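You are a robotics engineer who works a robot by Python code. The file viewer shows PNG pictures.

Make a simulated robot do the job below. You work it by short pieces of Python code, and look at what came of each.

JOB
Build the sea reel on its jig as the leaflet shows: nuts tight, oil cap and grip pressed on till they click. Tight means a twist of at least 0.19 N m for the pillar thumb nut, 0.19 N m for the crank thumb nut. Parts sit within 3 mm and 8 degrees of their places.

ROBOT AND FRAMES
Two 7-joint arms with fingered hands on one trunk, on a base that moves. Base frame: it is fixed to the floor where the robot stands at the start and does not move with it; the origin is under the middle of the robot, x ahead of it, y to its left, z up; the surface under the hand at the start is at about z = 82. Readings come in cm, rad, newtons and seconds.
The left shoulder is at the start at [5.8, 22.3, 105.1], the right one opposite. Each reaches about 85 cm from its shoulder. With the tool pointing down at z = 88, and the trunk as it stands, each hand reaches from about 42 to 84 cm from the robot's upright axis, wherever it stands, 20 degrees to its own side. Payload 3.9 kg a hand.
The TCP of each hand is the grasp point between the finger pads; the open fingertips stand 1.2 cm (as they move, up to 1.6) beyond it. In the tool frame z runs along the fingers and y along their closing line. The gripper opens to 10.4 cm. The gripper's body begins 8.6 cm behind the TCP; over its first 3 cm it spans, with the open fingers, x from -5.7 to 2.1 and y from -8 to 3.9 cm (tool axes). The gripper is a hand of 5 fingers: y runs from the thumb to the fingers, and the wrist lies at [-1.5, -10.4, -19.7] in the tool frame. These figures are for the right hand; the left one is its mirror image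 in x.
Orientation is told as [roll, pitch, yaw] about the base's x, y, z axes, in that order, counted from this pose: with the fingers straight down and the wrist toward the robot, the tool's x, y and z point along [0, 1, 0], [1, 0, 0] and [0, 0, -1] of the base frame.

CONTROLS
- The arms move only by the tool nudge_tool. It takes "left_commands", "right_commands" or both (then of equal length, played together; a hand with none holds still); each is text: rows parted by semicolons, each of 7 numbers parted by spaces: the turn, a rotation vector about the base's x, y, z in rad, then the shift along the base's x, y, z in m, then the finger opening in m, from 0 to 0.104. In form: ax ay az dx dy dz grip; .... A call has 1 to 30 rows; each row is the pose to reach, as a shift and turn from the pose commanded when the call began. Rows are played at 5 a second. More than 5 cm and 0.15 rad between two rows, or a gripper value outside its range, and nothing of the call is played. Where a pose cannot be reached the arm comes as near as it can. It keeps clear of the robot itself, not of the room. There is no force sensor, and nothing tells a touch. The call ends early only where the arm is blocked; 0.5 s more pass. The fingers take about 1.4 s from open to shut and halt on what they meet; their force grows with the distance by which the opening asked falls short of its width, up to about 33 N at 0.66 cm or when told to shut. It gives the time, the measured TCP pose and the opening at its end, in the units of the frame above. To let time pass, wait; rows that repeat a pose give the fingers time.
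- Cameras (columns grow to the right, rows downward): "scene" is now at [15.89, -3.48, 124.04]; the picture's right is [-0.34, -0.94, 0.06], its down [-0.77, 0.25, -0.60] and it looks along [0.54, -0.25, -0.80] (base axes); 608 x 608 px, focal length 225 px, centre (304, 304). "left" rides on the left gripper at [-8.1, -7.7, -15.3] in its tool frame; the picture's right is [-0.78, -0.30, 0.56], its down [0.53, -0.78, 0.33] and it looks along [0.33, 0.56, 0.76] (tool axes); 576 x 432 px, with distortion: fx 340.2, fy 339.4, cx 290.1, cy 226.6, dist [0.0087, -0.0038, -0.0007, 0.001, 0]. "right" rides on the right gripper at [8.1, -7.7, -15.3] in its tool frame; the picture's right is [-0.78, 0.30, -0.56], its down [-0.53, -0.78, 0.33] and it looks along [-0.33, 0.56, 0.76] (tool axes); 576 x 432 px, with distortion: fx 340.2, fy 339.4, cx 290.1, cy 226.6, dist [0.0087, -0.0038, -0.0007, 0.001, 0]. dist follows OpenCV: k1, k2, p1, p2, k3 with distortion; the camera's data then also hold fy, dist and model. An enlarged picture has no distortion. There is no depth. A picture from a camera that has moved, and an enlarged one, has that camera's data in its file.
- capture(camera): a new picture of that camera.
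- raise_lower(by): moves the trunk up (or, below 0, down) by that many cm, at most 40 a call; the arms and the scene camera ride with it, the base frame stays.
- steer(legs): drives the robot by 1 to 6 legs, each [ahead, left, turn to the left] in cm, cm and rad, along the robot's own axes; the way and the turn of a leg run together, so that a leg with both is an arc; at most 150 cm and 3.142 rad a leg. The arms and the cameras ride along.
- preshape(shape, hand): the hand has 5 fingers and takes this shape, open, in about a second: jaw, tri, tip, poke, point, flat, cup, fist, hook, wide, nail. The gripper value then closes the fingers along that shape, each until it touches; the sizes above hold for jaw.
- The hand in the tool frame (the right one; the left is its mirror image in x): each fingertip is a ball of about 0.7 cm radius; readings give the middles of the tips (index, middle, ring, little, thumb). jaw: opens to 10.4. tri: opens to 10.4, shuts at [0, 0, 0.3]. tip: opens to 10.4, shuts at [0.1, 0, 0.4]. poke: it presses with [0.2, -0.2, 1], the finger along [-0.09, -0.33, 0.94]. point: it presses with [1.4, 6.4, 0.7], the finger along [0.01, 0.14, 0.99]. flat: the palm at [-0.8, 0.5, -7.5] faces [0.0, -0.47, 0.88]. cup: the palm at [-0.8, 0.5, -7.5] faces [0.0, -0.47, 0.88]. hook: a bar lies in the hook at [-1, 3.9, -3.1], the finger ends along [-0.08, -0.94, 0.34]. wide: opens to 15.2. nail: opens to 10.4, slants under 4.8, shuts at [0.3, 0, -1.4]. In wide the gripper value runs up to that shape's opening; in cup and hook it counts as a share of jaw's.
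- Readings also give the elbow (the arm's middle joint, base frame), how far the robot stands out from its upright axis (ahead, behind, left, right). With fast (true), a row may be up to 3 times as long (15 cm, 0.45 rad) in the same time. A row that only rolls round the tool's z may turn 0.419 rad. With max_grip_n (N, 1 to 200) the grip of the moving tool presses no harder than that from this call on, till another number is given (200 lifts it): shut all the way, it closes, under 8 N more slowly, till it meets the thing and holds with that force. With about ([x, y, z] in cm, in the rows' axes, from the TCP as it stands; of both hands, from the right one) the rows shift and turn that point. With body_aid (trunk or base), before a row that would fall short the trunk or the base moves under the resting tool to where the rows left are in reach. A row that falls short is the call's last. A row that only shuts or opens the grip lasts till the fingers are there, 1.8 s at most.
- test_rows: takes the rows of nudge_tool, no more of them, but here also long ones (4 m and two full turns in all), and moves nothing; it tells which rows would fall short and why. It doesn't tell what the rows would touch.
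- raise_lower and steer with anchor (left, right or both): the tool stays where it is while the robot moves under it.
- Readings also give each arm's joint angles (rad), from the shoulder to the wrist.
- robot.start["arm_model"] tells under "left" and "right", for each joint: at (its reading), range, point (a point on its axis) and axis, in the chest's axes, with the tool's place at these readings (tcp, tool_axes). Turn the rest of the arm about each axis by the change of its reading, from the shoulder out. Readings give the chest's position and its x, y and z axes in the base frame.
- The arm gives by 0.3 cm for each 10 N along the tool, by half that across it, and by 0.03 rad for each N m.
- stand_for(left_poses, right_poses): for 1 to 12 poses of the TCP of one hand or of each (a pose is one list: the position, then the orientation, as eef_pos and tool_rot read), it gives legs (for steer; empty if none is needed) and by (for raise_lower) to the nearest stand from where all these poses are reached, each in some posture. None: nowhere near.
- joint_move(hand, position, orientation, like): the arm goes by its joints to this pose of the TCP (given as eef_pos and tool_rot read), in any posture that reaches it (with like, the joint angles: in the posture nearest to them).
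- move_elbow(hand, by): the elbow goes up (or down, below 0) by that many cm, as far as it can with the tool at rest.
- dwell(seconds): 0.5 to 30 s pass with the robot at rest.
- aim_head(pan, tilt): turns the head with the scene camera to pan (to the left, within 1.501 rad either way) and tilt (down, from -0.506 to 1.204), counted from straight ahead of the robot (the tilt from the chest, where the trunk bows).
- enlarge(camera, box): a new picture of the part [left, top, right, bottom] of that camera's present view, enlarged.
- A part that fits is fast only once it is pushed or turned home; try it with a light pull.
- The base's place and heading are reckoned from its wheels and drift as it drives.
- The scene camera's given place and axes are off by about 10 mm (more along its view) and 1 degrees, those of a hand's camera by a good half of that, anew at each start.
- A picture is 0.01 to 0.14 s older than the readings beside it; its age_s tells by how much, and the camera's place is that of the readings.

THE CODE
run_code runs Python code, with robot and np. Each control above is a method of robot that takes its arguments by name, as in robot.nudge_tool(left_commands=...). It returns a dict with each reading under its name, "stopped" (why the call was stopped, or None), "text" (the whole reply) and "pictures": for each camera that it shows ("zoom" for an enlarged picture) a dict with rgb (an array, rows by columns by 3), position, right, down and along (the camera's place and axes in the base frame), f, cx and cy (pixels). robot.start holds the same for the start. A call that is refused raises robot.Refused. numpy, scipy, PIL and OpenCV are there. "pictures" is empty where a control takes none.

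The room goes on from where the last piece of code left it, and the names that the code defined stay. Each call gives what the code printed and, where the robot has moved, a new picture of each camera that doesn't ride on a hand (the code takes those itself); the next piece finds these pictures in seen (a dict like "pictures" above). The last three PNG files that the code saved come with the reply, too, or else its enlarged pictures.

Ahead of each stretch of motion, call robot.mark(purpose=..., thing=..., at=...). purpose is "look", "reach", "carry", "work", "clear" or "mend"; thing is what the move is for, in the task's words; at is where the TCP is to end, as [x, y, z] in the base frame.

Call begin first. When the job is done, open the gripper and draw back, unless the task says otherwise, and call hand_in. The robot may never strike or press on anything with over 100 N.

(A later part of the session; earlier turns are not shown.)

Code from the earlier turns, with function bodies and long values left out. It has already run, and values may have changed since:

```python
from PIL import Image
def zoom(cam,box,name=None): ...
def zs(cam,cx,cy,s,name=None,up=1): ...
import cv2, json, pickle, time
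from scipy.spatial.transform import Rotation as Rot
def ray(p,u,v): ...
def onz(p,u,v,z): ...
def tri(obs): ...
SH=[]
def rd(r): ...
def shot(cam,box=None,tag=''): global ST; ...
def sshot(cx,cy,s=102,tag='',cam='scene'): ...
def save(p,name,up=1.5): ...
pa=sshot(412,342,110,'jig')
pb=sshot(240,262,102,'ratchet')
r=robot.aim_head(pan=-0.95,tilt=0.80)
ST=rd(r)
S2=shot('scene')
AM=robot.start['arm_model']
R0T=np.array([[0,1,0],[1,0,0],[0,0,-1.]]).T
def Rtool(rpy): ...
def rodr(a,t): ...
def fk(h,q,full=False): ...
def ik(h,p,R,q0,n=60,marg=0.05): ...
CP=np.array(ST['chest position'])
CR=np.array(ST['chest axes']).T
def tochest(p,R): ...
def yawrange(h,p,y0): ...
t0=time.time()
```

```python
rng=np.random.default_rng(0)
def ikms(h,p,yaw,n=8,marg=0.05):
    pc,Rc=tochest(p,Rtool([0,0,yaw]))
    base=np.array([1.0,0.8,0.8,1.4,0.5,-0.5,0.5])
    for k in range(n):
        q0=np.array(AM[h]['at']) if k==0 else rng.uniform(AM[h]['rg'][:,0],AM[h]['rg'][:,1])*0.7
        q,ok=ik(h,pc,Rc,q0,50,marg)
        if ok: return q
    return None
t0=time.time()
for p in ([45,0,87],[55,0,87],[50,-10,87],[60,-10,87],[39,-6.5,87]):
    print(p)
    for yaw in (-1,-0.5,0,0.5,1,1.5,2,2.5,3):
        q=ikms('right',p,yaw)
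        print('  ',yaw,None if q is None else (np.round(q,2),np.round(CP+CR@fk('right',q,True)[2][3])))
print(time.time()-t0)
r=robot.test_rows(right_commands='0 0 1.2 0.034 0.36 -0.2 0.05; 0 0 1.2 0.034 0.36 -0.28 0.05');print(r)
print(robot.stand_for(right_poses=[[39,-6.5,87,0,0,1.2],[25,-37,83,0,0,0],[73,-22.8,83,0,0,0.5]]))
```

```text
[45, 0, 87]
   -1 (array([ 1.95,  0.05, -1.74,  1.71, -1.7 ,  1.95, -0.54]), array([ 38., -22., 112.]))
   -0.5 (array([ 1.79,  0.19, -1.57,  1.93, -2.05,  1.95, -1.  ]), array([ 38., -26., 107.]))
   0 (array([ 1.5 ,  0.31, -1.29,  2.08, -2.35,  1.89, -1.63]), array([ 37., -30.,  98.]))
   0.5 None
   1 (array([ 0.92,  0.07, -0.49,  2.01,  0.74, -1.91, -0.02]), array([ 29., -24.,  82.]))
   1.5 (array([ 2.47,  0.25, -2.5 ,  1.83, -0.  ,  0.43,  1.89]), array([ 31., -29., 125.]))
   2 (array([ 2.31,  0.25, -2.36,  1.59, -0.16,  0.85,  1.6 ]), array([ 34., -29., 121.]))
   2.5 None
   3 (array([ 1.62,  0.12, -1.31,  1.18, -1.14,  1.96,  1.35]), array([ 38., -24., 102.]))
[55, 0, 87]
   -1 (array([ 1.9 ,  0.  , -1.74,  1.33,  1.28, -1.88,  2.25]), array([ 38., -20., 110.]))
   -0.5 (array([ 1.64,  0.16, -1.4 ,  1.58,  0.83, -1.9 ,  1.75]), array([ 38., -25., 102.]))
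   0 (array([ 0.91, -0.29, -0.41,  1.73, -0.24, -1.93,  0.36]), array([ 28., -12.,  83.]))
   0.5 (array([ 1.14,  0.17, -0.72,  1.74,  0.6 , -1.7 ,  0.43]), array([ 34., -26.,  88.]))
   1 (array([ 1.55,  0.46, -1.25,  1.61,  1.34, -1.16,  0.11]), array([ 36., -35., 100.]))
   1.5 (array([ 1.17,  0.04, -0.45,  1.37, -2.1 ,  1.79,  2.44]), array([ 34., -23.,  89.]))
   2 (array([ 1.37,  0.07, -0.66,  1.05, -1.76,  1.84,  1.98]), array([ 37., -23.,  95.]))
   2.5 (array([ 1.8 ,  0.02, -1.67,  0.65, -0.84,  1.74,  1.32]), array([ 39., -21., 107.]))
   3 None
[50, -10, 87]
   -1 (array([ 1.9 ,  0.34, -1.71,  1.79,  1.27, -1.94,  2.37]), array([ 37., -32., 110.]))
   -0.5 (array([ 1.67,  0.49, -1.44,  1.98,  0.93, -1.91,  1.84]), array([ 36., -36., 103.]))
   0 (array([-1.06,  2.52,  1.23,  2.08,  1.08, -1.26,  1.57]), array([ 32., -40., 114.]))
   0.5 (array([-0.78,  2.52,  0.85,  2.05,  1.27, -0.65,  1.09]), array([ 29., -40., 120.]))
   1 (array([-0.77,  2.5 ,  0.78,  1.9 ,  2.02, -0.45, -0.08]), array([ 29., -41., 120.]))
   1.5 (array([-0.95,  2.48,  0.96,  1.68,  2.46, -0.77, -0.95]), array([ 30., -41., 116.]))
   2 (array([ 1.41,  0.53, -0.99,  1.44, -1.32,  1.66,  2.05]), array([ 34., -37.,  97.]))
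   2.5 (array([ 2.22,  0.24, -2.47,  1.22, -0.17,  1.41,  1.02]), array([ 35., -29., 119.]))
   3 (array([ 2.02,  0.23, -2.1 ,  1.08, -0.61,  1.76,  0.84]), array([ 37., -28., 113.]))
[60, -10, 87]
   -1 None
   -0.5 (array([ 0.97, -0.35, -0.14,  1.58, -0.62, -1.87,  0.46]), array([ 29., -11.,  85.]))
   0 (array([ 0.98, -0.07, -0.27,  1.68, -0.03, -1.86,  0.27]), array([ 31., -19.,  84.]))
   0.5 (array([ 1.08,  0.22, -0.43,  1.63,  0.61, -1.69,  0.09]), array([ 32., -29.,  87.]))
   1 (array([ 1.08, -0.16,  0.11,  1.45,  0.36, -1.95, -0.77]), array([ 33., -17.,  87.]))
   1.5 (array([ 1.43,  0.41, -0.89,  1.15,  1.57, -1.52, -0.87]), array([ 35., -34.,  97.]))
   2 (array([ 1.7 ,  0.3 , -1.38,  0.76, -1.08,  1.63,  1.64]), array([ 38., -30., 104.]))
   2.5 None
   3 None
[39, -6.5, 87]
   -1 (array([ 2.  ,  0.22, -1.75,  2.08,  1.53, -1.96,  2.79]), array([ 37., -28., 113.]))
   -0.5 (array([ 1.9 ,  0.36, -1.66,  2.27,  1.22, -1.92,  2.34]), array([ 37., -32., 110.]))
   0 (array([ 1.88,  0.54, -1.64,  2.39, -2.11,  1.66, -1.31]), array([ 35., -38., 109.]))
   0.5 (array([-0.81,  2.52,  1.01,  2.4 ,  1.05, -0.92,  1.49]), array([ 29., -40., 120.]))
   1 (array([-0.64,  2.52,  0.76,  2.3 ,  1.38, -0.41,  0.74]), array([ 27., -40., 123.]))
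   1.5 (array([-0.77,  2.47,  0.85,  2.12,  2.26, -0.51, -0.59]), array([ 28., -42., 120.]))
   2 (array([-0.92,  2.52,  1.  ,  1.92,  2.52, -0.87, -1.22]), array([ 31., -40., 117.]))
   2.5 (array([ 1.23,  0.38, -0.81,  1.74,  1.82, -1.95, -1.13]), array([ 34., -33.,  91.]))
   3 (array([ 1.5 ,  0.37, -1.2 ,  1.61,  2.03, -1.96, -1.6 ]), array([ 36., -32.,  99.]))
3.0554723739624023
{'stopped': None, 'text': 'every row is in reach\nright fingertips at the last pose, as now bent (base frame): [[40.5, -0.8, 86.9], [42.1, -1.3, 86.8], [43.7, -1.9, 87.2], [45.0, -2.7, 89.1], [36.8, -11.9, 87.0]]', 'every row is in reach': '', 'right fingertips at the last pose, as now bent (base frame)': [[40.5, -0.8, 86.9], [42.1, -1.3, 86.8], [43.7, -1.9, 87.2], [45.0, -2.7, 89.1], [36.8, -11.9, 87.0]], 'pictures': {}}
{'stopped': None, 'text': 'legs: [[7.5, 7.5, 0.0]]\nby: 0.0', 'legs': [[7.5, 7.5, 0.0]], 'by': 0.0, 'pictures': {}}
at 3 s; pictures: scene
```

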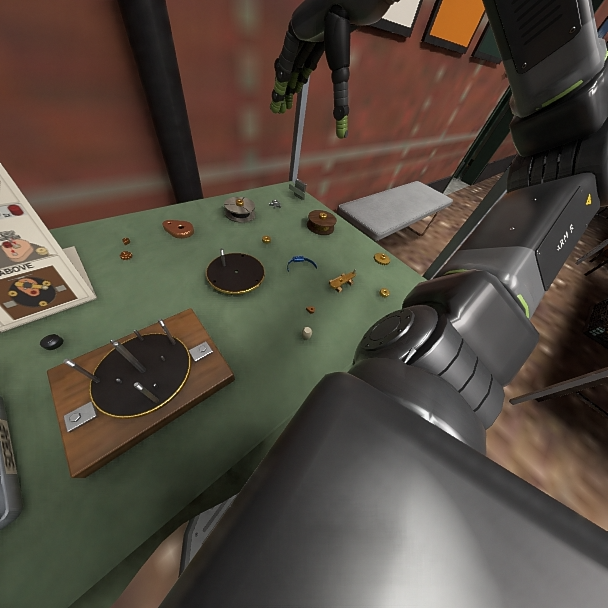

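```python
lib=r'''
import numpy as np, cv2, pickle, time
from PIL import Image
from scipy.spatial.transform import Rotation as Rot
from scipy.optimize import least_squares, minimize
from scipy.ndimage import map_coordinates, gaussian_filter
def nomRt(p):
    R=np.array([p['right'],p['down'],p['along']],float).T
    U,_,V=np.linalg.svd(R);return U@V,np.array(p['position'],float)
def Rz(a): return np.array([[np.cos(a),-np.sin(a),0],[np.sin(a),np.cos(a),0],[0,0,1.]])
def camRt(p):
    R,t=nomRt(p);c=CAL[p['cam']]
    t=t+R@c[3:6];R=R@Rot.from_rotvec(c[:3]).as_matrix()
    v=VIEWC.get(vkey(p))
    if v is not None: t=t+R@v[3:6];R=R@Rot.from_rotvec(v[:3]).as_matrix()
    s=STAND.get(p.get('stand',0))
    if s is not None: Q=Rz(s[2]);R=Q@R;t=Q@t+np.array([s[0],s[1],0])
    return R,t
def vkey(p): return (p['cam'],)+tuple(np.round(p['position'],2))+tuple(np.round(p['along'],4))
def projc(p,Xc):
    x=Xc[...,0]/Xc[...,2];y=Xc[...,1]/Xc[...,2]
    if p.get('dist') is not None:
        k1,k2,p1,p2,k3=p['dist'];r2=x*x+y*y;g=1+k1*r2+k2*r2*r2
        x,y=x*g+2*p1*x*y+p2*(r2+2*x*x),y*g+p1*(r2+2*y*y)+2*p2*x*y
    return np.stack([p['f']*x+p['cx'],p.get('fy',p['f'])*y+p['cy']],-1)
def proj(p,X):
    R,t=camRt(p);return projc(p,(np.asarray(X,float)-t)@R)
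def ray(p,u,v):
    fy=p.get('fy',p['f']);x=(u-p['cx'])/p['f'];y=(v-p['cy'])/fy
    if p.get('dist') is not None:
        K=np.array([[p['f'],0,p['cx']],[0,fy,p['cy']],[0,0,1]])
        x,y=cv2.undistortPoints(np.array([[[u,v]]],float),K,np.array(p['dist']))[0,0]
    R,t=camRt(p);d=R@np.array([x,y,1.]);return t,d/np.linalg.norm(d)
def circ(c,r,n=72,a0=0,a1=2*np.pi):
    a=np.linspace(a0,a1,n,endpoint=abs(a1-a0-2*np.pi)>1e-6);return np.array(c,float)+r*np.stack([np.cos(a),np.sin(a),0*a],1)
def grads(p,sig):
    k='g%.1f'%sig
    if GC.get('id')!=p['id']: GC.clear();GC['id']=p['id']
    if k not in GC:
        im=np.sqrt(p['rgb'].astype(np.float32))*16
        im=cv2.GaussianBlur(im,(0,0),sig);GC[k]=(cv2.Sobel(im,cv2.CV_32F,1,0)/8,cv2.Sobel(im,cv2.CV_32F,0,1)/8)
    return GC[k]
GC={}
def samp(im,uv):
    return cv2.remap(im,uv[...,0].astype(np.float32).reshape(1,-1),uv[...,1].astype(np.float32).reshape(1,-1),cv2.INTER_LINEAR,borderMode=cv2.BORDER_CONSTANT)[0]
def edgescore(p,uv,tan,sig):
    gx,gy=grads(p,sig);n=np.stack([-tan[:,1],tan[:,0]],1);n/=np.linalg.norm(n,axis=1)[:,None]+1e-9
    g=samp(gx,uv)*n[:,:1]+samp(gy,uv)*n[:,1:]
    return np.mean(np.sqrt(np.linalg.norm(g,axis=1)+0.3))
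def fitcurves(p,fn,x0,steps,sigs=(3,1.5,0.9)):
    x=np.array(x0,float);steps=np.array(steps,float);R,t=camRt(p)
    def sc(x,sig):
        cs=[projc(p,(c-t)@R) for c in fn(x)]
        return -edgescore(p,np.vstack(cs),np.vstack([np.gradient(c,axis=0) for c in cs]),sig)
    for i,sig in enumerate(sigs):
        s=steps/(2**i);r=minimize(sc,x,args=(sig,),method='Nelder-Mead',options=dict(initial_simplex=np.vstack([x,x+np.diag(s)]),xatol=1e-3,fatol=1e-4));x=r.x
    return x,-r.fun
def fitcirc(p,c,r,freer=True,a0=0,a1=2*np.pi,sigs=(2.5,1.5,0.9),st=0.05):
    z=c[2]
    if freer:
        x,s=fitcurves(p,lambda x:[circ([x[0],x[1],z],x[2],72,a0,a1)],[c[0],c[1],r],[st,st,st/2],sigs);return np.array([x[0],x[1],z]),x[2],s
    x,s=fitcurves(p,lambda x:[circ([x[0],x[1],z],r,72,a0,a1)],[c[0],c[1]],[st,st],sigs);return np.array([x[0],x[1],z]),r,s
def tile(p,uv,half,size=300,curves=(),pts=(),label='',gam=1.0,ticks=True):
    k=size/(2*half);M=np.array([[k,0,size/2-k*uv[0]],[0,k,size/2-k*uv[1]]])
    im=cv2.warpAffine(p['rgb'],M,(size,size),flags=cv2.INTER_CUBIC)
    if gam!=1: im=(255*(im/255.)**gam).astype(np.uint8)
    im=np.ascontiguousarray(im)
    cols=[(0,255,255),(255,0,255),(255,255,0),(255,60,60)]
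    for i,c in enumerate(curves):
        q=(proj(p,c) if np.shape(c)[1]==3 else np.array(c))@M[:,:2].T+M[:,2]
        for a in q[::1]: cv2.circle(im,tuple(np.round(a*16).astype(int)),10,cols[i%4],-1,cv2.LINE_AA,4)
    for c in pts:
        a=(proj(p,c) if len(c)==3 else np.array(c))@M[:,:2].T+M[:,2];cv2.drawMarker(im,tuple(np.round(a).astype(int)),(255,0,0),cv2.MARKER_CROSS,9,1)
    if ticks:
        st=[s for s in (5,10,20,50,100,200) if s*k>=50][0]
        for g in np.arange(np.ceil((uv[0]-half)/st)*st,uv[0]+half,st):
            x=int(round(g*k+M[0,2]));cv2.line(im,(x,size-6),(x,size),(255,255,255));cv2.putText(im,'%d'%g,(x-12,size-9),0,0.35,(255,255,255),1,cv2.LINE_AA)
        for g in np.arange(np.ceil((uv[1]-half)/st)*st,uv[1]+half,st):
            y=int(round(g*k+M[1,2]));cv2.line(im,(0,y),(6,y),(255,255,255));cv2.putText(im,'%d'%g,(8,y+4),0,0.35,(255,255,255),1,cv2.LINE_AA)
    if label: cv2.putText(im,label,(30,14),0,0.45,(255,255,0),1,cv2.LINE_AA)
    return im
def mosaic(ts,name,nc=4):
    h=max(t.shape[0] for t in ts);w=max(t.shape[1] for t in ts);nc=min(nc,len(ts));nr=(len(ts)+nc-1)//nc
    M=np.zeros((nr*h,nc*w,3),np.uint8)
    for i,t in enumerate(ts): M[i//nc*h:i//nc*h+t.shape[0],i%nc*w:i%nc*w+t.shape[1]]=t
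    Image.fromarray(M).save(name+'.png')
def rect(p,c,half,size=400,ang=0.0,z=None):
    # view from above of the level plane through c; picture up = direction ang, picture left = ang+90deg
    g=(np.arange(size)-size/2)*2*half/size;U,V=np.meshgrid(g,g)
    f=np.array([np.cos(ang),np.sin(ang),0]);l=np.array([-np.sin(ang),np.cos(ang),0])
    X=np.array(c,float)-V[...,None]*f-U[...,None]*l;uv=proj(p,X).astype(np.float32)
    return cv2.remap(p['rgb'],uv[...,0],uv[...,1],cv2.INTER_CUBIC)
def look(cam,X,half=None,s=None,tag=''):
    b=shot(cam);uv=proj(b,X);SH.pop()
    if s is None:
        R,t=camRt(b);s=2*half*b['f']/((np.array(X)-t)@R)[2]*(1 if cam=='scene' else 4/3)
        s=max(s,101.4 if cam=='scene' else 96)
    return sshot(uv[0],uv[1],s,tag,cam)
'''
open('lib.py','w').write(lib);exec(lib)
CAL={c:np.zeros(6) for c in ('scene','left','right')};VIEWC={};STAND={}
for p in SH: print(p['id'],p['cam'],p['tag'],p['box'],p['position'])
RS={}
for n,X in dict(plate=[45.3,-33.7,83.4],cover=[69,-35.5,83],pinion=[70.5,-21.4,82.8],nut=[50,-50,82.3],spring=[37,-50,82.3],pawlA=[25.3,-37.5,82.3],star=[61,-66,82.5]).items():
    RS[n]=look('right',X,half=7.5 if n=='plate' else 4,tag=n)
LS={}
for n,X in dict(jig=[44,-7,85],pinion=[70.5,-21.4,82.8],nut=[56,0,82.5],pil=[55,13,86],ratchet=[56,37.7,82.3],leaf=[66,0,88],leaf2=[70,3,98]).items():
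    LS[n]=look('left',X,half=6,tag=n)
mosaic([p['rgb'] for p in RS.values()],'a',3);mosaic([p['rgb'] for p in LS.values()],'b',3)
print([(n,p['id']) for n,p in RS.items()],[(n,p['id']) for n,p in LS.items()]);print({k:v for k,v in RS['nut'].items() if k not in('rgb','st')})
```

```text
0 scene start [216, 284, 318, 386] [ 15.89  -3.48 124.04]
1 scene start [316, 229, 418, 331] [ 15.89  -3.48 124.04]
2 scene start [259, 179, 361, 281] [ 15.89  -3.48 124.04]
3 scene start [384, 269, 486, 371] [ 15.89  -3.48 124.04]
4 scene start [389, 189, 491, 291] [ 15.89  -3.48 124.04]
5 scene start [459, 299, 561, 401] [ 15.89  -3.48 124.04]
6 scene start [1, 294, 103, 396] [ 15.89  -3.48 124.04]
7 scene start [99, 239, 201, 341] [ 15.89  -3.48 124.04]
8 scene start [174, 239, 276, 341] [ 15.89  -3.48 124.04]
9 scene start [202, 270, 332, 400] [ 15.89  -3.48 124.04]
10 scene  None [ 15.89  -3.48 124.04]
11 left  None [ 44.41  -8.73 130.37]
12 right  None [ 27.98 -34.5  130.33]
13 scene  None [ 15.74   2.91 123.85]
14 scene jig [357.0, 287.0, 467.0, 397.0] [ 15.74   2.91 123.85]
15 scene ratchet [189.0, 211.0, 291.0, 313.0] [ 15.74   2.91 123.85]
16 scene pillars [284.0, 211.0, 386.0, 313.0] [ 15.74   2.91 123.85]
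17 scene pinion [449.0, 211.0, 551.0, 313.0] [ 15.74   2.91 123.85]
18 scene plate [506.0, 309.0, 608.0, 411.0] [ 15.74   2.91 123.85]
19 scene  None [ 12.53  -7.66 124.37]
20 scene plate [196.0, 232.0, 276.0, 312.0] [ 12.53  -7.66 124.37]
21 scene far [225.0, 150.0, 355.0, 280.0] [ 12.53  -7.66 124.37]
22 scene near [285.0, 225.0, 415.0, 355.0] [ 12.53  -7.66 124.37]
23 scene jig [75.0, 305.0, 205.0, 435.0] [ 12.53  -7.66 124.37]
24 scene cover [99.0, 187.0, 201.0, 289.0] [ 12.53  -7.66 124.37]
25 scene hand [259.0, 49.0, 361.0, 151.0] [ 12.53  -7.66 124.37]
26 right hand [170.0, 212.5, 430.0, 407.5] [ 27.98 -34.51 130.34]
[('plate', 27), ('cover', 28), ('pinion', 29), ('nut', 30), ('spring', 31), ('pawlA', 32), ('star', 33)] [('jig', 34), ('pinion', 35), ('nut', 36), ('pil', 37), ('ratchet', 38), ('leaf', 39), ('leaf2', 40)]
{'position': array([ 27.98, -34.51, 130.34]), 'right': array([ 0.297, -0.777,  0.554]), 'down': array([-0.778, -0.534, -0.332]), 'along': array([ 0.554, -0.333, -0.763]), 'f': 2039.8, 'cx': 591.9, 'cy': -50.5, 'age_s': 0.115, 'cam': 'right', 'tag': 'nut', 'box': [np.float64(191.37856113199302), np.float64(235.20385164647598), np.float64(287.378561131993), np.float64(307.203851646476)], 'id': 30}
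at 3 s; pictures: a.png, b.png
```

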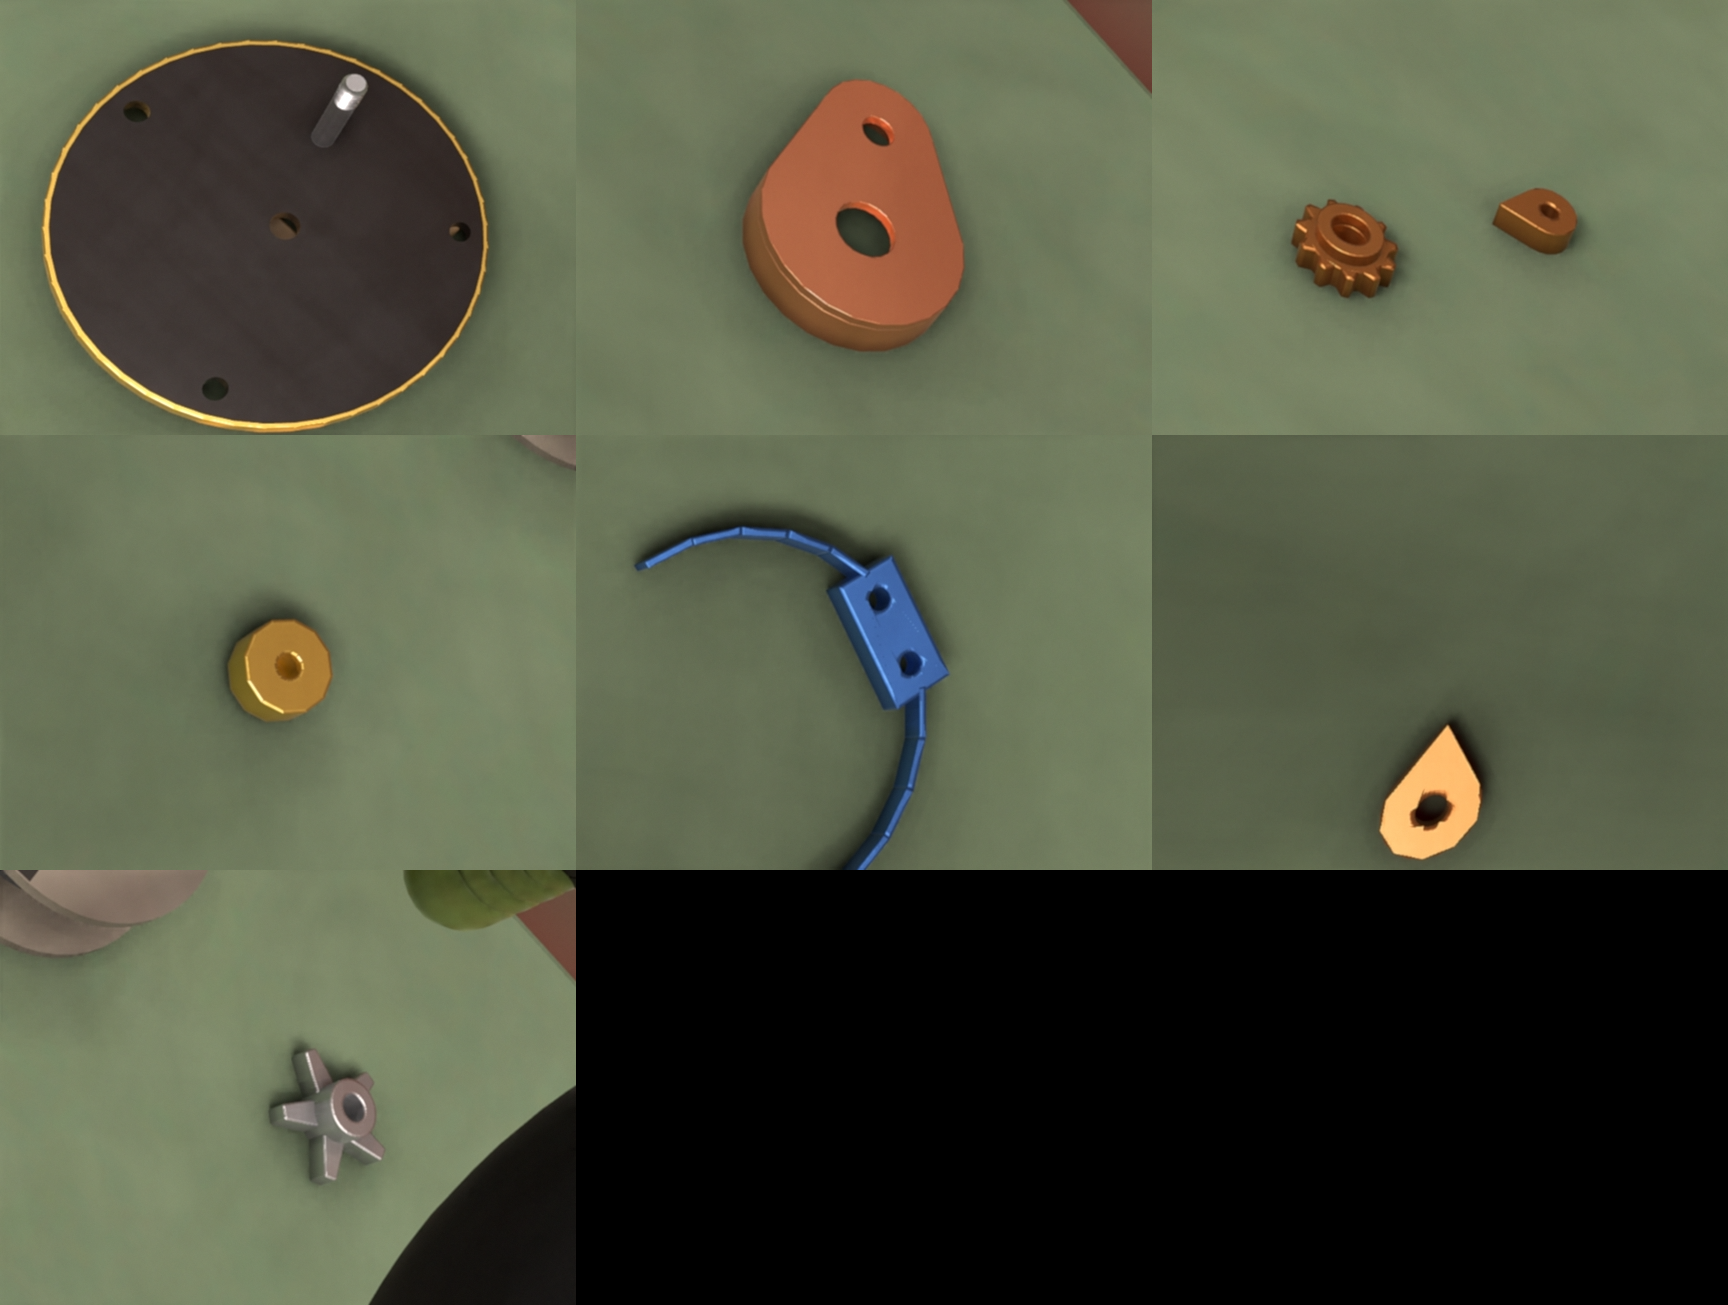

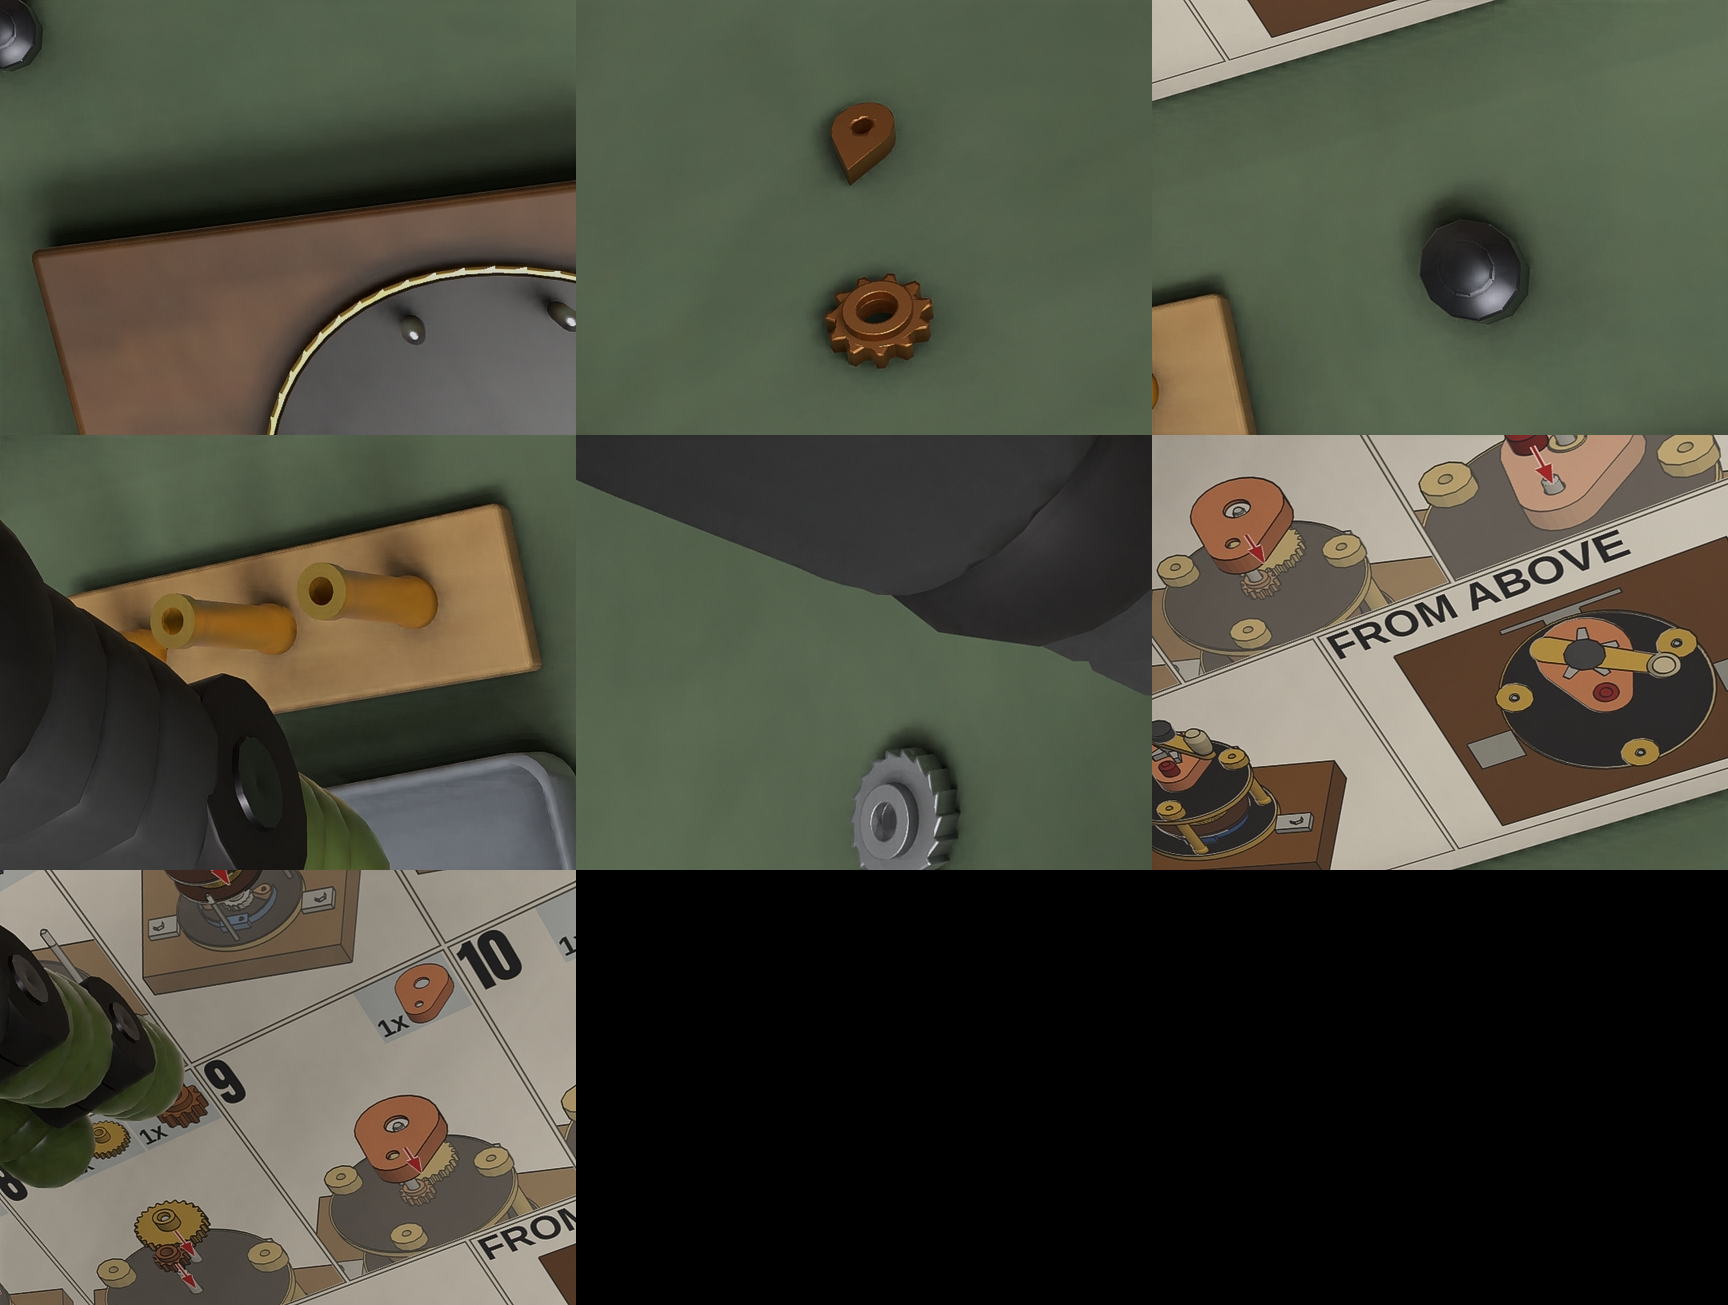

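```python
lib2=r'''
def addobs(i,sc=1.0,w=1.5,**kw):
    for n,(u,v) in kw.items(): OBS[(i,n)]=((u+0.5)/sc-0.5,(v+0.5)/sc-0.5,w)
def triang(n):
    A=np.zeros((3,3));b=np.zeros(3);k=0;ds=[]
    for (i,m),(u,v,w) in OBS.items():
        if m==n:o,d=ray(SH[i],u,v);M=np.eye(3)-np.outer(d,d);A+=M;b+=M@o;k+=1
    if np.linalg.eigvalsh(A)[0]<0.02: A[2,2]+=1;b[2]+=83.5
    return np.linalg.solve(A,b)
def BA(verbose=True,vs=(0.0012,0.025),extra=None,thr=3.0):
    from scipy.sparse import lil_matrix
    names=sorted({n for i,n in OBS});vk=sorted({vkey(SH[i]) for i,n in OBS});cams=['scene','left','right']
    sts=sorted({SH[i].get('stand',0) for i,n in OBS}-{0})
    for n in names:
        if n not in LM: LM[n]=triang(n)
    x0=np.r_[np.concatenate([CAL[c] for c in cams]),np.concatenate([VIEWC.get(k,np.zeros(6)) for k in vk]),np.concatenate([LM[n] for n in names]),np.concatenate([STAND.get(s,np.zeros(3)) for s in sts]+[np.zeros(0)])]
    o1=18;o2=o1+6*len(vk);o3=o2+3*len(names);ni={n:j for j,n in enumerate(names)}
    byshot={}
    for (i,n),o in OBS.items(): byshot.setdefault(i,[]).append((n,o))
    keys=[(i,n) for i in byshot for n,o in byshot[i]]
    pre={i:(np.array([ni[n] for n,o in l]),np.array([o[:2] for n,o in l]),np.array([o[2] for n,o in l])[:,None]) for i,l in byshot.items()}
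    pw=np.r_[[0.015]*3,[0.8]*3,[0.009]*3,[0.5]*3,[0.009]*3,[0.5]*3]
    def setx(x):
        for j,c in enumerate(cams):CAL[c]=x[6*j:6*j+6].copy()
        for j,k in enumerate(vk):VIEWC[k]=x[o1+6*j:o1+6*j+6].copy()
        for j,n in enumerate(names):LM[n]=x[o2+3*j:o2+3*j+3].copy()
        for j,s in enumerate(sts):STAND[s]=x[o3+3*j:o3+3*j+3].copy()
    def res(x):
        setx(x);P=x[o2:o3].reshape(-1,3);r=[]
        for i,(ix,uv,w) in pre.items(): r.append(((proj(SH[i],P[ix])-uv)/w).ravel())
        r=np.concatenate(r);r=np.sign(r)*np.sqrt(2*4*(np.sqrt(1+r*r/4)-1))
        rr=[r,x[:18]/pw,(x[o1:o2].reshape(-1,6)/np.r_[[vs[0]]*3,[vs[1]]*3]).ravel(),(x[o3:].reshape(-1,3)/[2,2,0.03]).ravel(),(P[:,2]-85)/30]
        if extra: rr.append(np.array(extra()))
        return np.concatenate(rr)
    sc=np.r_[pw,np.tile(np.r_[[vs[0]]*3,[vs[1]]*3],len(vk)),np.ones(3*len(names))*0.3,np.tile([1,1,0.02],len(sts))]
    r=least_squares(res,x0,x_scale=sc,max_nfev=25);setx(r.x)
    C=np.linalg.inv(r.jac.T@r.jac);sd=np.sqrt(np.diag(C))
    for j,n in enumerate(names):LSD[n]=sd[o2+3*j:o2+3*j+3]
    E={(i,n):proj(SH[i],LM[n])-np.array(OBS[(i,n)][:2]) for i,n in keys}
    if verbose:
        print('cost',round(r.cost,1),'n',len(keys),'rms px',np.sqrt(np.mean([e@e for e in E.values()])).round(2))
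        for j,c in enumerate(cams):print(c,(CAL[c][:3]*1000).round(1),CAL[c][3:].round(2),'sd',(sd[6*j:6*j+3]*1000).round(1),sd[6*j+3:6*j+6].round(2))
        print('big',[(k,e.round(1)) for k,e in E.items() if np.linalg.norm(e)>thr*OBS[k][2]])
        if sts:print({s:STAND[s] for s in sts})
    return E
def showlm(names=None):
    for n in (names or sorted(LM)): print(n,LM[n].round(2),LSD.get(n,np.zeros(3)).round(2))
'''
open('lib2.py','w').write(lib2);exec(lib2)
OBS={};LM={};LSD={}
addobs(27,phL=(136,111),phC=(285,226),phR=(460,231),phB=(215,388),post=(355,83))
addobs(28,cvS=(301,130),cvB=(289,228))
addobs(29,pinion=(198,229),pawlB=(397,211),pawlBt=(346,205))
addobs(30,nut1=(289,230));addobs(31,spr1=(303,163),spr2=(335,228));addobs(32,pawlA=(280,374),pawlAt=(296,290));addobs(33,star=(354,237))
addobs(35,pawlB=(286,125),pinion=(300,305),pawlBt=(271,168));addobs(37,pil3=(321,155),pil2=(173,185));addobs(38,ratchet=(308,386))
addobs(34,w=3,fpL=(418,338),jTL=(35,254))
addobs(20,1.5,phL=(209,564),phC=(460,446),phR=(530,272),phB=(695,557),post=(290,193),nut1=(804,69))
addobs(21,1.5,nut1=(291,618),star=(355,359),spr1=(497,758),spr2=(535,754),phC=(79,849),phR=(123,742),spool=(691,454),ft1=(512,208),ft2=(556,234))
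addobs(22,1.5,spr1=(78,232),spr2=(115,228),pawlA=(188,589),pawlAt=(148,579),nut2=(704,467),gear=(689,217),crank=(391,388),crankp=(492,315),grip=(159,736))
addobs(7,pil1=(100,188),pil2=(247,185),pil3=(391,182));addobs(8,jTL=(244,374));addobs(15,1.5,ratchet=(493,329),cap=(364,628))
addobs(9,1.5,stL=(212,219),stR=(674,202),stF=(451,505),spin=(446,239),fpL=(397,205),fpR=(515,202),ppL=(342,420),ppR=(580,408),spL=(430,549),spR=(496,545),jTL=(90,223))
addobs(14,1.5,stL=(276,120),stR=(872,390),stF=(412,580),spin=(560,280),fpL=(456,201),fpR=(607,268),ppL=(266,401),ppR=(561,549),spL=(304,599),spR=(384,645),jTL=(82,47))
BA();showlm()
mosaic([SH[i]['rgb'] for i in (1,2,3,4,5,6)],'a',3);mosaic([SH[i]['rgb'] for i in (16,17,23,24)],'b',2)
```

```text
cost 4.3 n 76 rms px 0.4
scene [ -1.4  15.9 -12.7] [-0.1   0.23 -0.39] sd [6.9 5.4 4.8] [0.24 0.44 0.28]
left [2.9 0.4 1.3] [ 0.04 -0.01  0.29] sd [7.2 7.3 6.2] [0.37 0.4  0.34]
right [ 1.2 -0.6 -3.2] [ 0.04 -0.02 -0.18] sd [7.  7.3 5.7] [0.41 0.36 0.36]
big []
cap [41.31 32.38 85.  ] [19.97 22.7  30.  ]
crank [ 23.58 -49.44  85.  ] [ 8.53 32.18 30.  ]
crankp [ 22.64 -55.87  85.  ] [ 7.85 37.02 30.  ]
cvB [ 67.01 -35.51  85.  ] [25.78  0.87 30.  ]
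cvS [ 70.23 -34.3   85.  ] [27.91  0.56 30.  ]
fpL [42.65 -6.64 89.19] [0.43 0.26 0.6 ]
fpR [41.95 -9.8  89.09] [0.59 0.3  0.8 ]
ft1 [ 65.34 -86.41  85.  ] [40.01 59.88 30.  ]
ft2 [ 61.87 -85.98  85.  ] [37.6  59.65 30.  ]
gear [ 19.19 -67.92  85.  ] [ 5.19 46.07 30.  ]
grip [ 21.41 -31.52  85.  ] [ 6.8  18.47 30.  ]
jTL [47.67  1.77 85.22] [0.49 0.3  0.67]
nut1 [ 49.03 -49.64  83.89] [0.67 0.69 0.83]
nut2 [ 12.85 -54.44  85.  ] [ 0.51 35.86 30.  ]
pawlA [ 24.4  -37.9   83.31] [0.33 0.49 0.78]
pawlAt [ 25.63 -37.35  83.28] [0.34 0.48 0.78]
pawlB [ 73.17 -23.    82.72] [0.88 0.47 0.82]
pawlBt [ 72.26 -21.98  82.67] [0.86 0.46 0.81]
phB [ 38.83 -34.84  84.45] [0.46 0.46 0.76]
phC [ 44.55 -33.75  84.48] [0.53 0.46 0.76]
phL [ 45.5  -27.95  84.46] [0.52 0.41 0.76]
phR [ 47.57 -38.75  84.48] [0.59 0.53 0.77]
pil1 [62.9  21.31 85.  ] [36.24 18.79 30.  ]
pil2 [56.48 14.14 89.41] [0.62 0.45 0.68]
pil3 [55.4   9.74 89.4 ] [0.59 0.39 0.66]
pinion [ 67.99 -20.04  83.11] [0.78 0.43 0.78]
post [ 47.99 -33.06  89.55] [0.55 0.45 0.68]
ppL [37.71 -3.82 87.04] [0.51 0.24 0.8 ]
ppR [36.12 -9.91 87.16] [0.49 0.29 0.84]
ratchet [53.86 35.81 83.76] [0.68 0.82 0.85]
spL [33.25 -5.1  87.34] [0.43 0.23 0.8 ]
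spR [32.78 -6.68 87.43] [0.42 0.24 0.8 ]
spin [36.97 -6.92 94.95] [0.5  0.25 0.65]
spool [ 43.94 -72.59  85.  ] [23.71 49.28 30.  ]
spr1 [ 37.96 -49.48  83.38] [0.51 0.67 0.81]
spr2 [ 37.02 -50.8   83.38] [0.5  0.69 0.81]
stF [31.26 -5.47 93.32] [0.39 0.22 0.66]
stL [40.15 -1.98 93.49] [0.56 0.24 0.68]
stR [ 37.53 -12.73  93.39] [0.51 0.33 0.72]
star [ 60.82 -67.52  84.14] [1.1  1.2  1.09]
at 3 s; pictures: a.png, b.png
```

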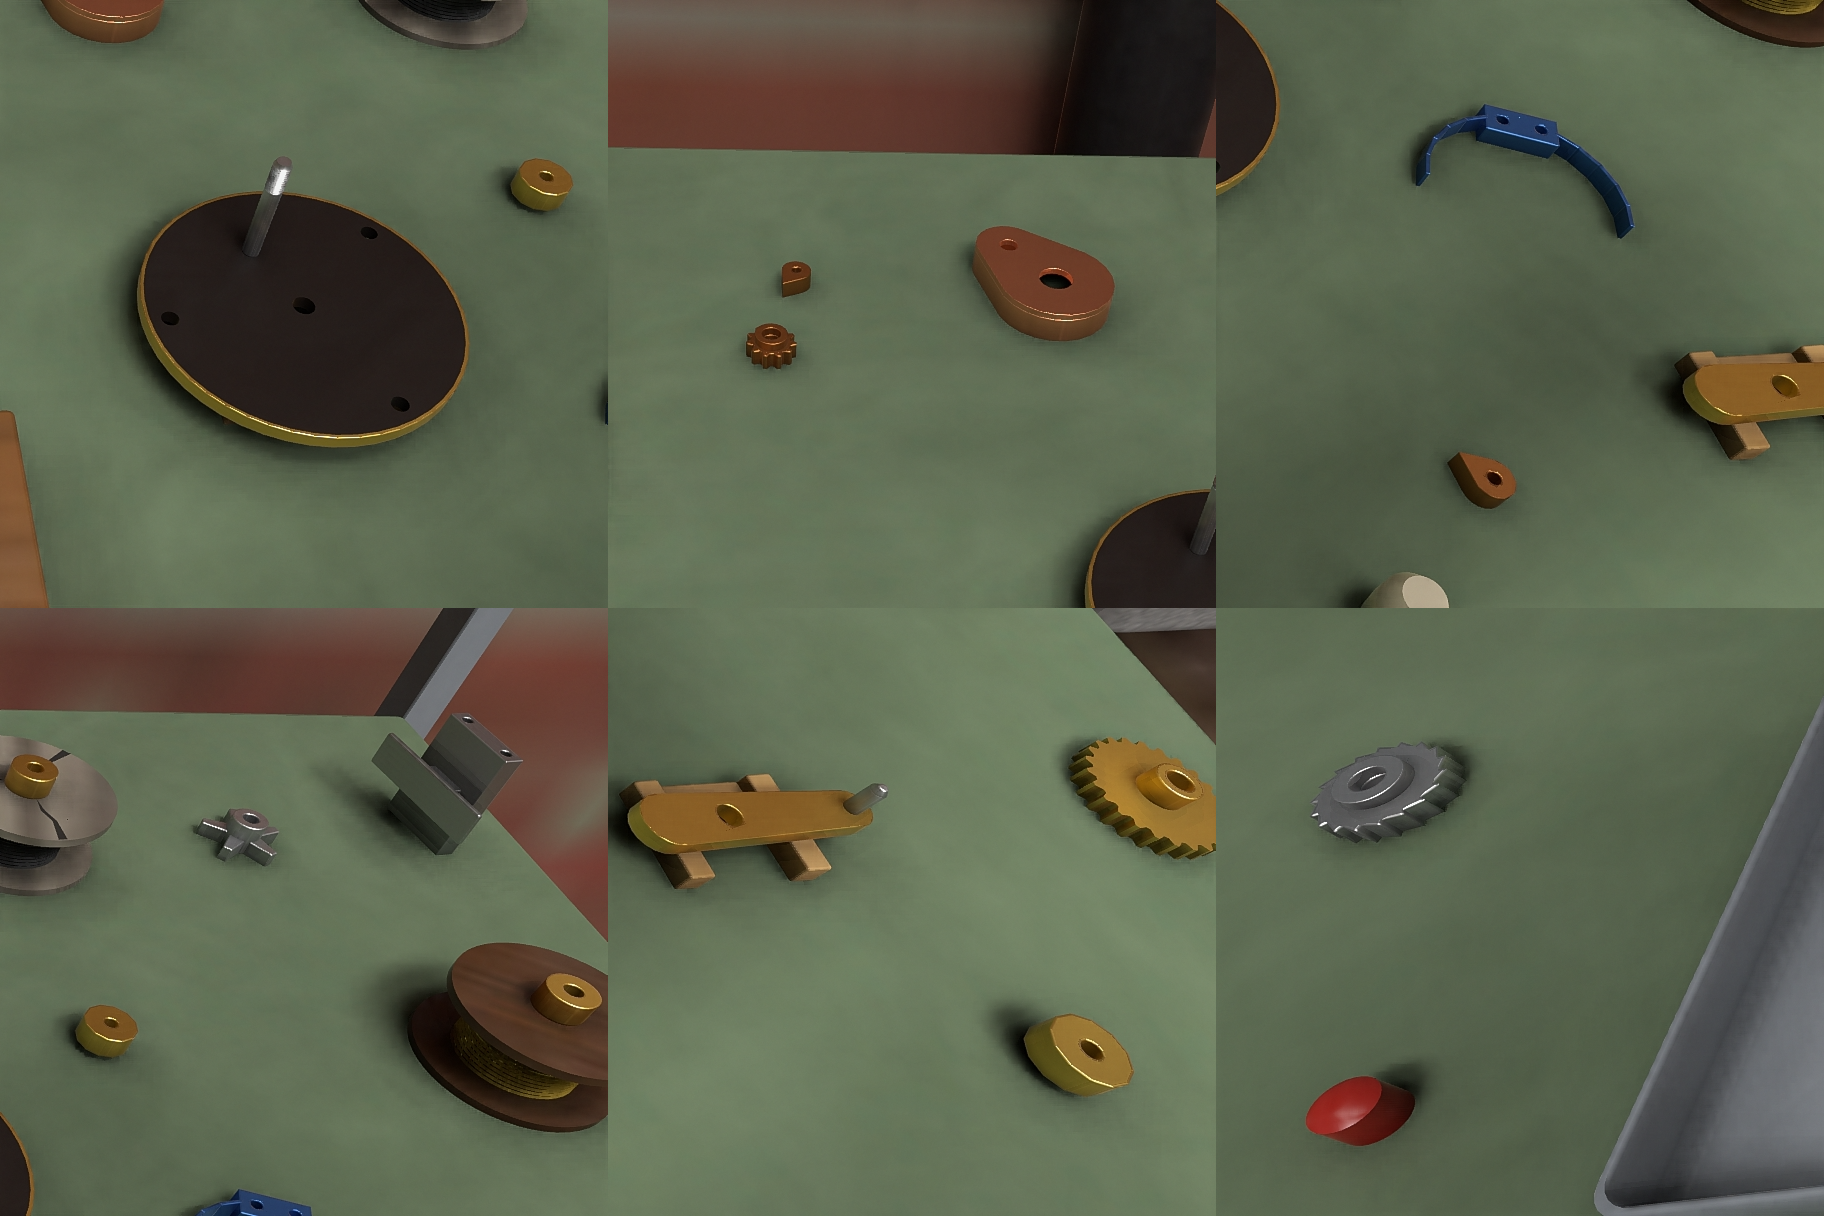

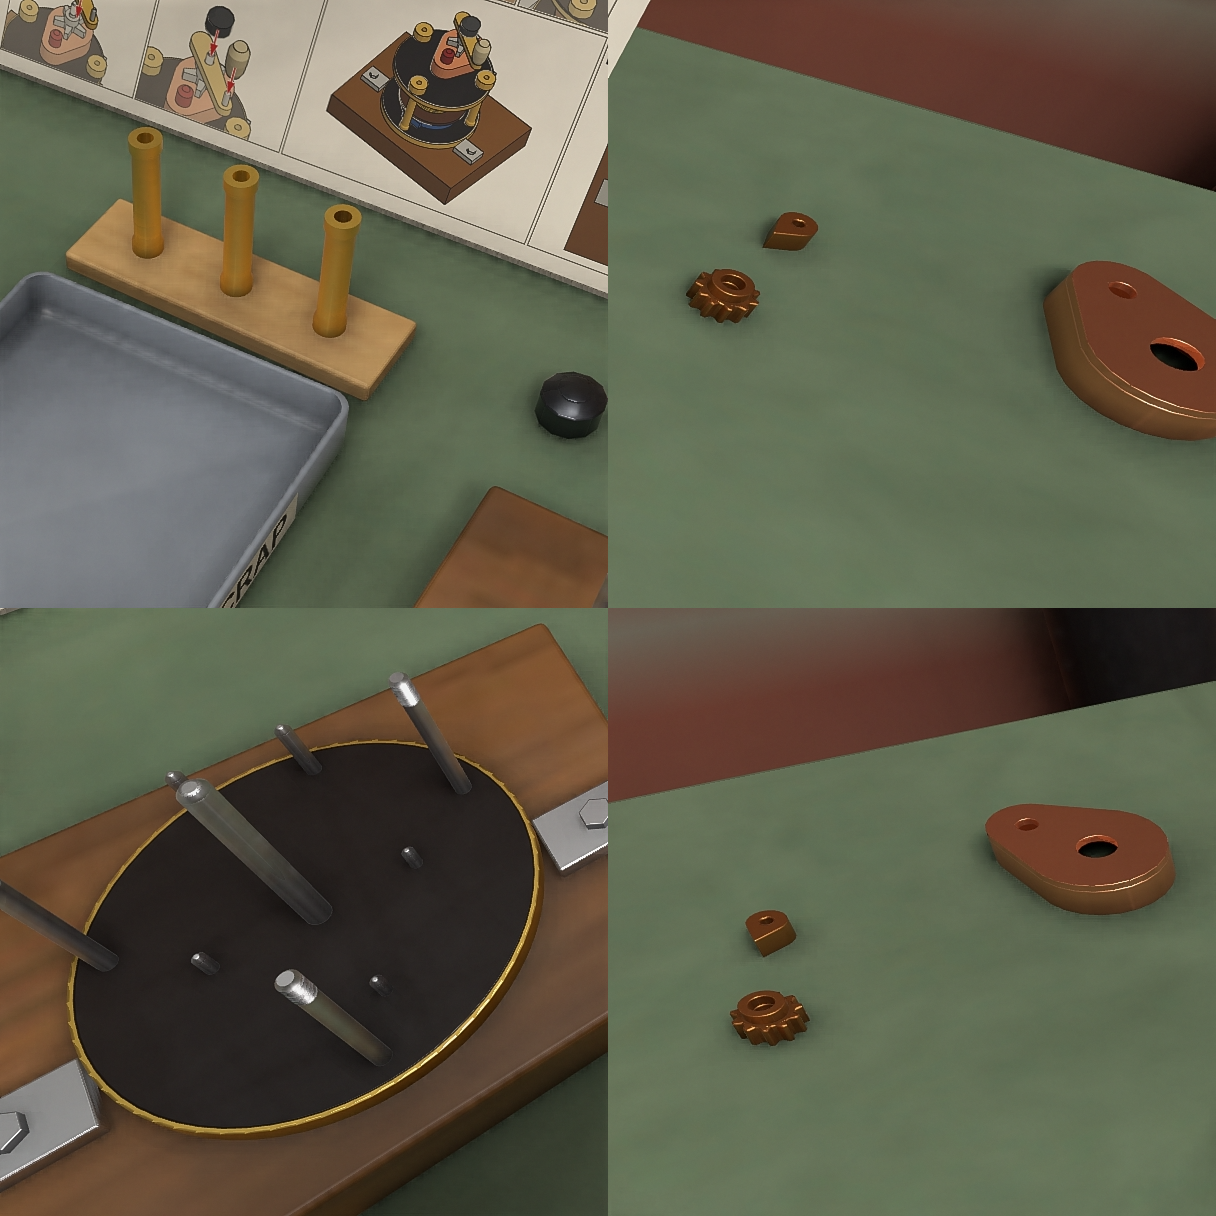

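```python
def addm(i,ox,oy,**kw): addobs(i,**{n:(u-ox,v-oy) for n,(u,v) in kw.items()})
addm(1,0,0,phL=(170,318),phC=(304,305),phR=(369,232),phB=(400,404),post=(283,161),nut1=(546,176))
addm(2,608,0,pawlB=(796,270),pinion=(771,333),cvS=(1009,244),cvB=(1056,278))
addm(3,1216,0,spr1=(1502,119),spr2=(1541,130),pawlA=(1494,478),pawlAt=(1460,453),crank=(1785,385))
addm(4,0,608,nut1=(111,1022),star=(251,819),spool=(574,991),ft1=(468,719),ft2=(505,753))
addm(5,608,608,crank=(730,815),crankp=(883,789),gear=(1177,779),nut2=(1092,1049))
addm(6,1216,608,ratchet=(1368,778))
addm(16,0,0,pil1=(145,137),pil2=(240,176),pil3=(343,216),jTL=(495,487))
addm(17,608,0,pawlB=(798,223),pinion=(733,281),cvS=(1122,289),cvB=(1177,354))
addm(23,0,608,spin=(191,789),fpL=(172,775),fpR=(280,728),stR=(397,678),stF=(287,978),ppL=(196,958),ppR=(407,850),spR=(375,979))
addm(24,608,608,pawlB=(767,920),pinion=(762,1001),cvS=(1028,824),cvB=(1097,846))
for n in ('cvS','cvB','spool','ft1','ft2','crank','crankp','gear','nut2','pil1'): LM.pop(n)
EQ=[('pawlA','pawlB'),('pawlA','pawlAt'),('pawlB','pawlBt'),('nut1','nut2'),('stL','stR'),('stL','stF'),('phC','phL'),('phC','phR'),('phC','phB'),('pil1','pil2'),('pil2','pil3'),('fpL','fpR'),('ppL','ppR'),('spL','spR'),('spr1','spr2'),('cvS','cvB'),('ft1','ft2')]
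def extra(): return [(LM[a][2]-LM[b][2])/0.015 for a,b in EQ if a in LM and b in LM]
BA(extra=extra);showlm()
def tips(h,st=None):
    st=st or ST;return np.array(st[h+'_eef_pos'])+np.array(st[h+'_fingertips'])@Rtool(st[h+'_tool_rot']).T
ts=[]
for h in ('right','left'):
    T=tips(h)
    for j in (0,4):
        p=look(h,T[j],half=2,tag='tip');o=camRt(p)[1];d=T[j]-o;d/=np.linalg.norm(d);e1=np.cross(d,[0,0,1]);e1/=np.linalg.norm(e1);e2=np.cross(d,e1);a=np.linspace(0,6.28,40)[:,None]
        ts.append(tile(p,proj(p,T[j]),150,400,curves=[T[j]+0.7*(np.cos(a)*e1+np.sin(a)*e2)],label=str(p['id'])))
T=tips('right',SH[25]['st']);p=SH[25]
for j in (0,4):
    o=camRt(p)[1];d=T[j]-o;d/=np.linalg.norm(d);e1=np.cross(d,[0,0,1]);e1/=np.linalg.norm(e1);e2=np.cross(d,e1)
    ts.append(tile(p,proj(p,T[j]),80,400,curves=[T[j]+0.7*(np.cos(a)*e1+np.sin(a)*e2)]))
mosaic(ts,'a',3)
```

```text
cost 11.8 n 121 rms px 0.59
scene [ -1.3  16.  -15. ] [-0.21  0.35 -0.29] sd [1.8 3.7 3.8] [0.07 0.25 0.26]
left [5.1 7.  3.9] [-0.23  0.12  0.25] sd [6.  5.5 4.6] [0.29 0.37 0.31]
right [ 2.3 -2.9 -3.9] [ 0.07 -0.02 -0.07] sd [3.9 5.2 4. ] [0.39 0.27 0.32]
big []
cap [41.09 32.34 85.  ] [19.92 22.65 30.  ]
crank [ 23.74 -49.76  84.45] [0.36 1.06 0.99]
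crankp [ 22.5  -54.71  85.74] [0.37 1.25 1.03]
cvB [ 67.95 -35.44  83.82] [0.71 0.5  0.61]
cvS [ 71.27 -34.21  83.82] [0.75 0.5  0.61]
fpL [42.51 -6.52 89.18] [0.37 0.22 0.54]
fpR [41.75 -9.63 89.18] [0.37 0.22 0.54]
ft1 [ 61.04 -79.69  88.1 ] [1.26 1.91 0.99]
ft2 [ 57.82 -79.2   88.1 ] [1.18 1.9  0.99]
gear [ 19.44 -69.02  84.14] [0.4  1.86 1.21]
grip [ 21.41 -31.34  85.  ] [ 6.83 18.45 30.  ]
jTL [47.56  1.86 85.16] [0.43 0.25 0.59]
nut1 [ 49.2  -49.65  83.57] [0.54 0.6  0.63]
nut2 [ 12.94 -55.96  83.57] [0.3  0.63 0.63]
pawlA [ 24.43 -37.9   83.07] [0.28 0.42 0.61]
pawlAt [ 25.66 -37.35  83.07] [0.28 0.42 0.61]
pawlB [ 72.78 -23.01  83.07] [0.74 0.43 0.61]
pawlBt [ 71.85 -22.    83.07] [0.73 0.42 0.62]
phB [ 38.92 -34.8   84.19] [0.39 0.41 0.6 ]
phC [ 44.67 -33.7   84.19] [0.44 0.42 0.6 ]
phL [ 45.6  -27.88  84.19] [0.44 0.37 0.6 ]
phR [ 47.71 -38.72  84.19] [0.48 0.47 0.6 ]
pil1 [57.63 18.75 89.13] [0.54 0.38 0.54]
pil2 [56.53 14.33 89.13] [0.52 0.34 0.54]
pil3 [55.44  9.91 89.13] [0.5  0.31 0.54]
pinion [ 67.67 -20.06  83.43] [0.67 0.39 0.61]
post [ 48.16 -33.    89.21] [0.47 0.41 0.56]
ppL [37.46 -3.67 87.24] [0.34 0.19 0.58]
ppR [35.97 -9.76 87.24] [0.33 0.21 0.58]
ratchet [54.   36.13 83.35] [0.55 0.56 0.63]
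spL [33.12 -4.98 87.41] [0.3  0.18 0.58]
spR [32.7  -6.58 87.41] [0.3  0.18 0.58]
spin [36.72 -6.74 95.07] [0.34 0.19 0.51]
spool [ 42.63 -69.57  86.57] [0.91 1.9  1.16]
spr1 [ 38.08 -49.5   83.07] [0.42 0.57 0.63]
spr2 [ 37.13 -50.83  83.07] [0.42 0.58 0.63]
stF [31.1  -5.33 93.42] [0.27 0.16 0.51]
stL [40.06 -1.87 93.42] [0.36 0.2  0.51]
stR [ 37.39 -12.56  93.42] [0.34 0.22 0.51]
star [ 61.11 -67.63  83.73] [0.78 0.89 0.69]
at 3 s; pictures: a.png
```

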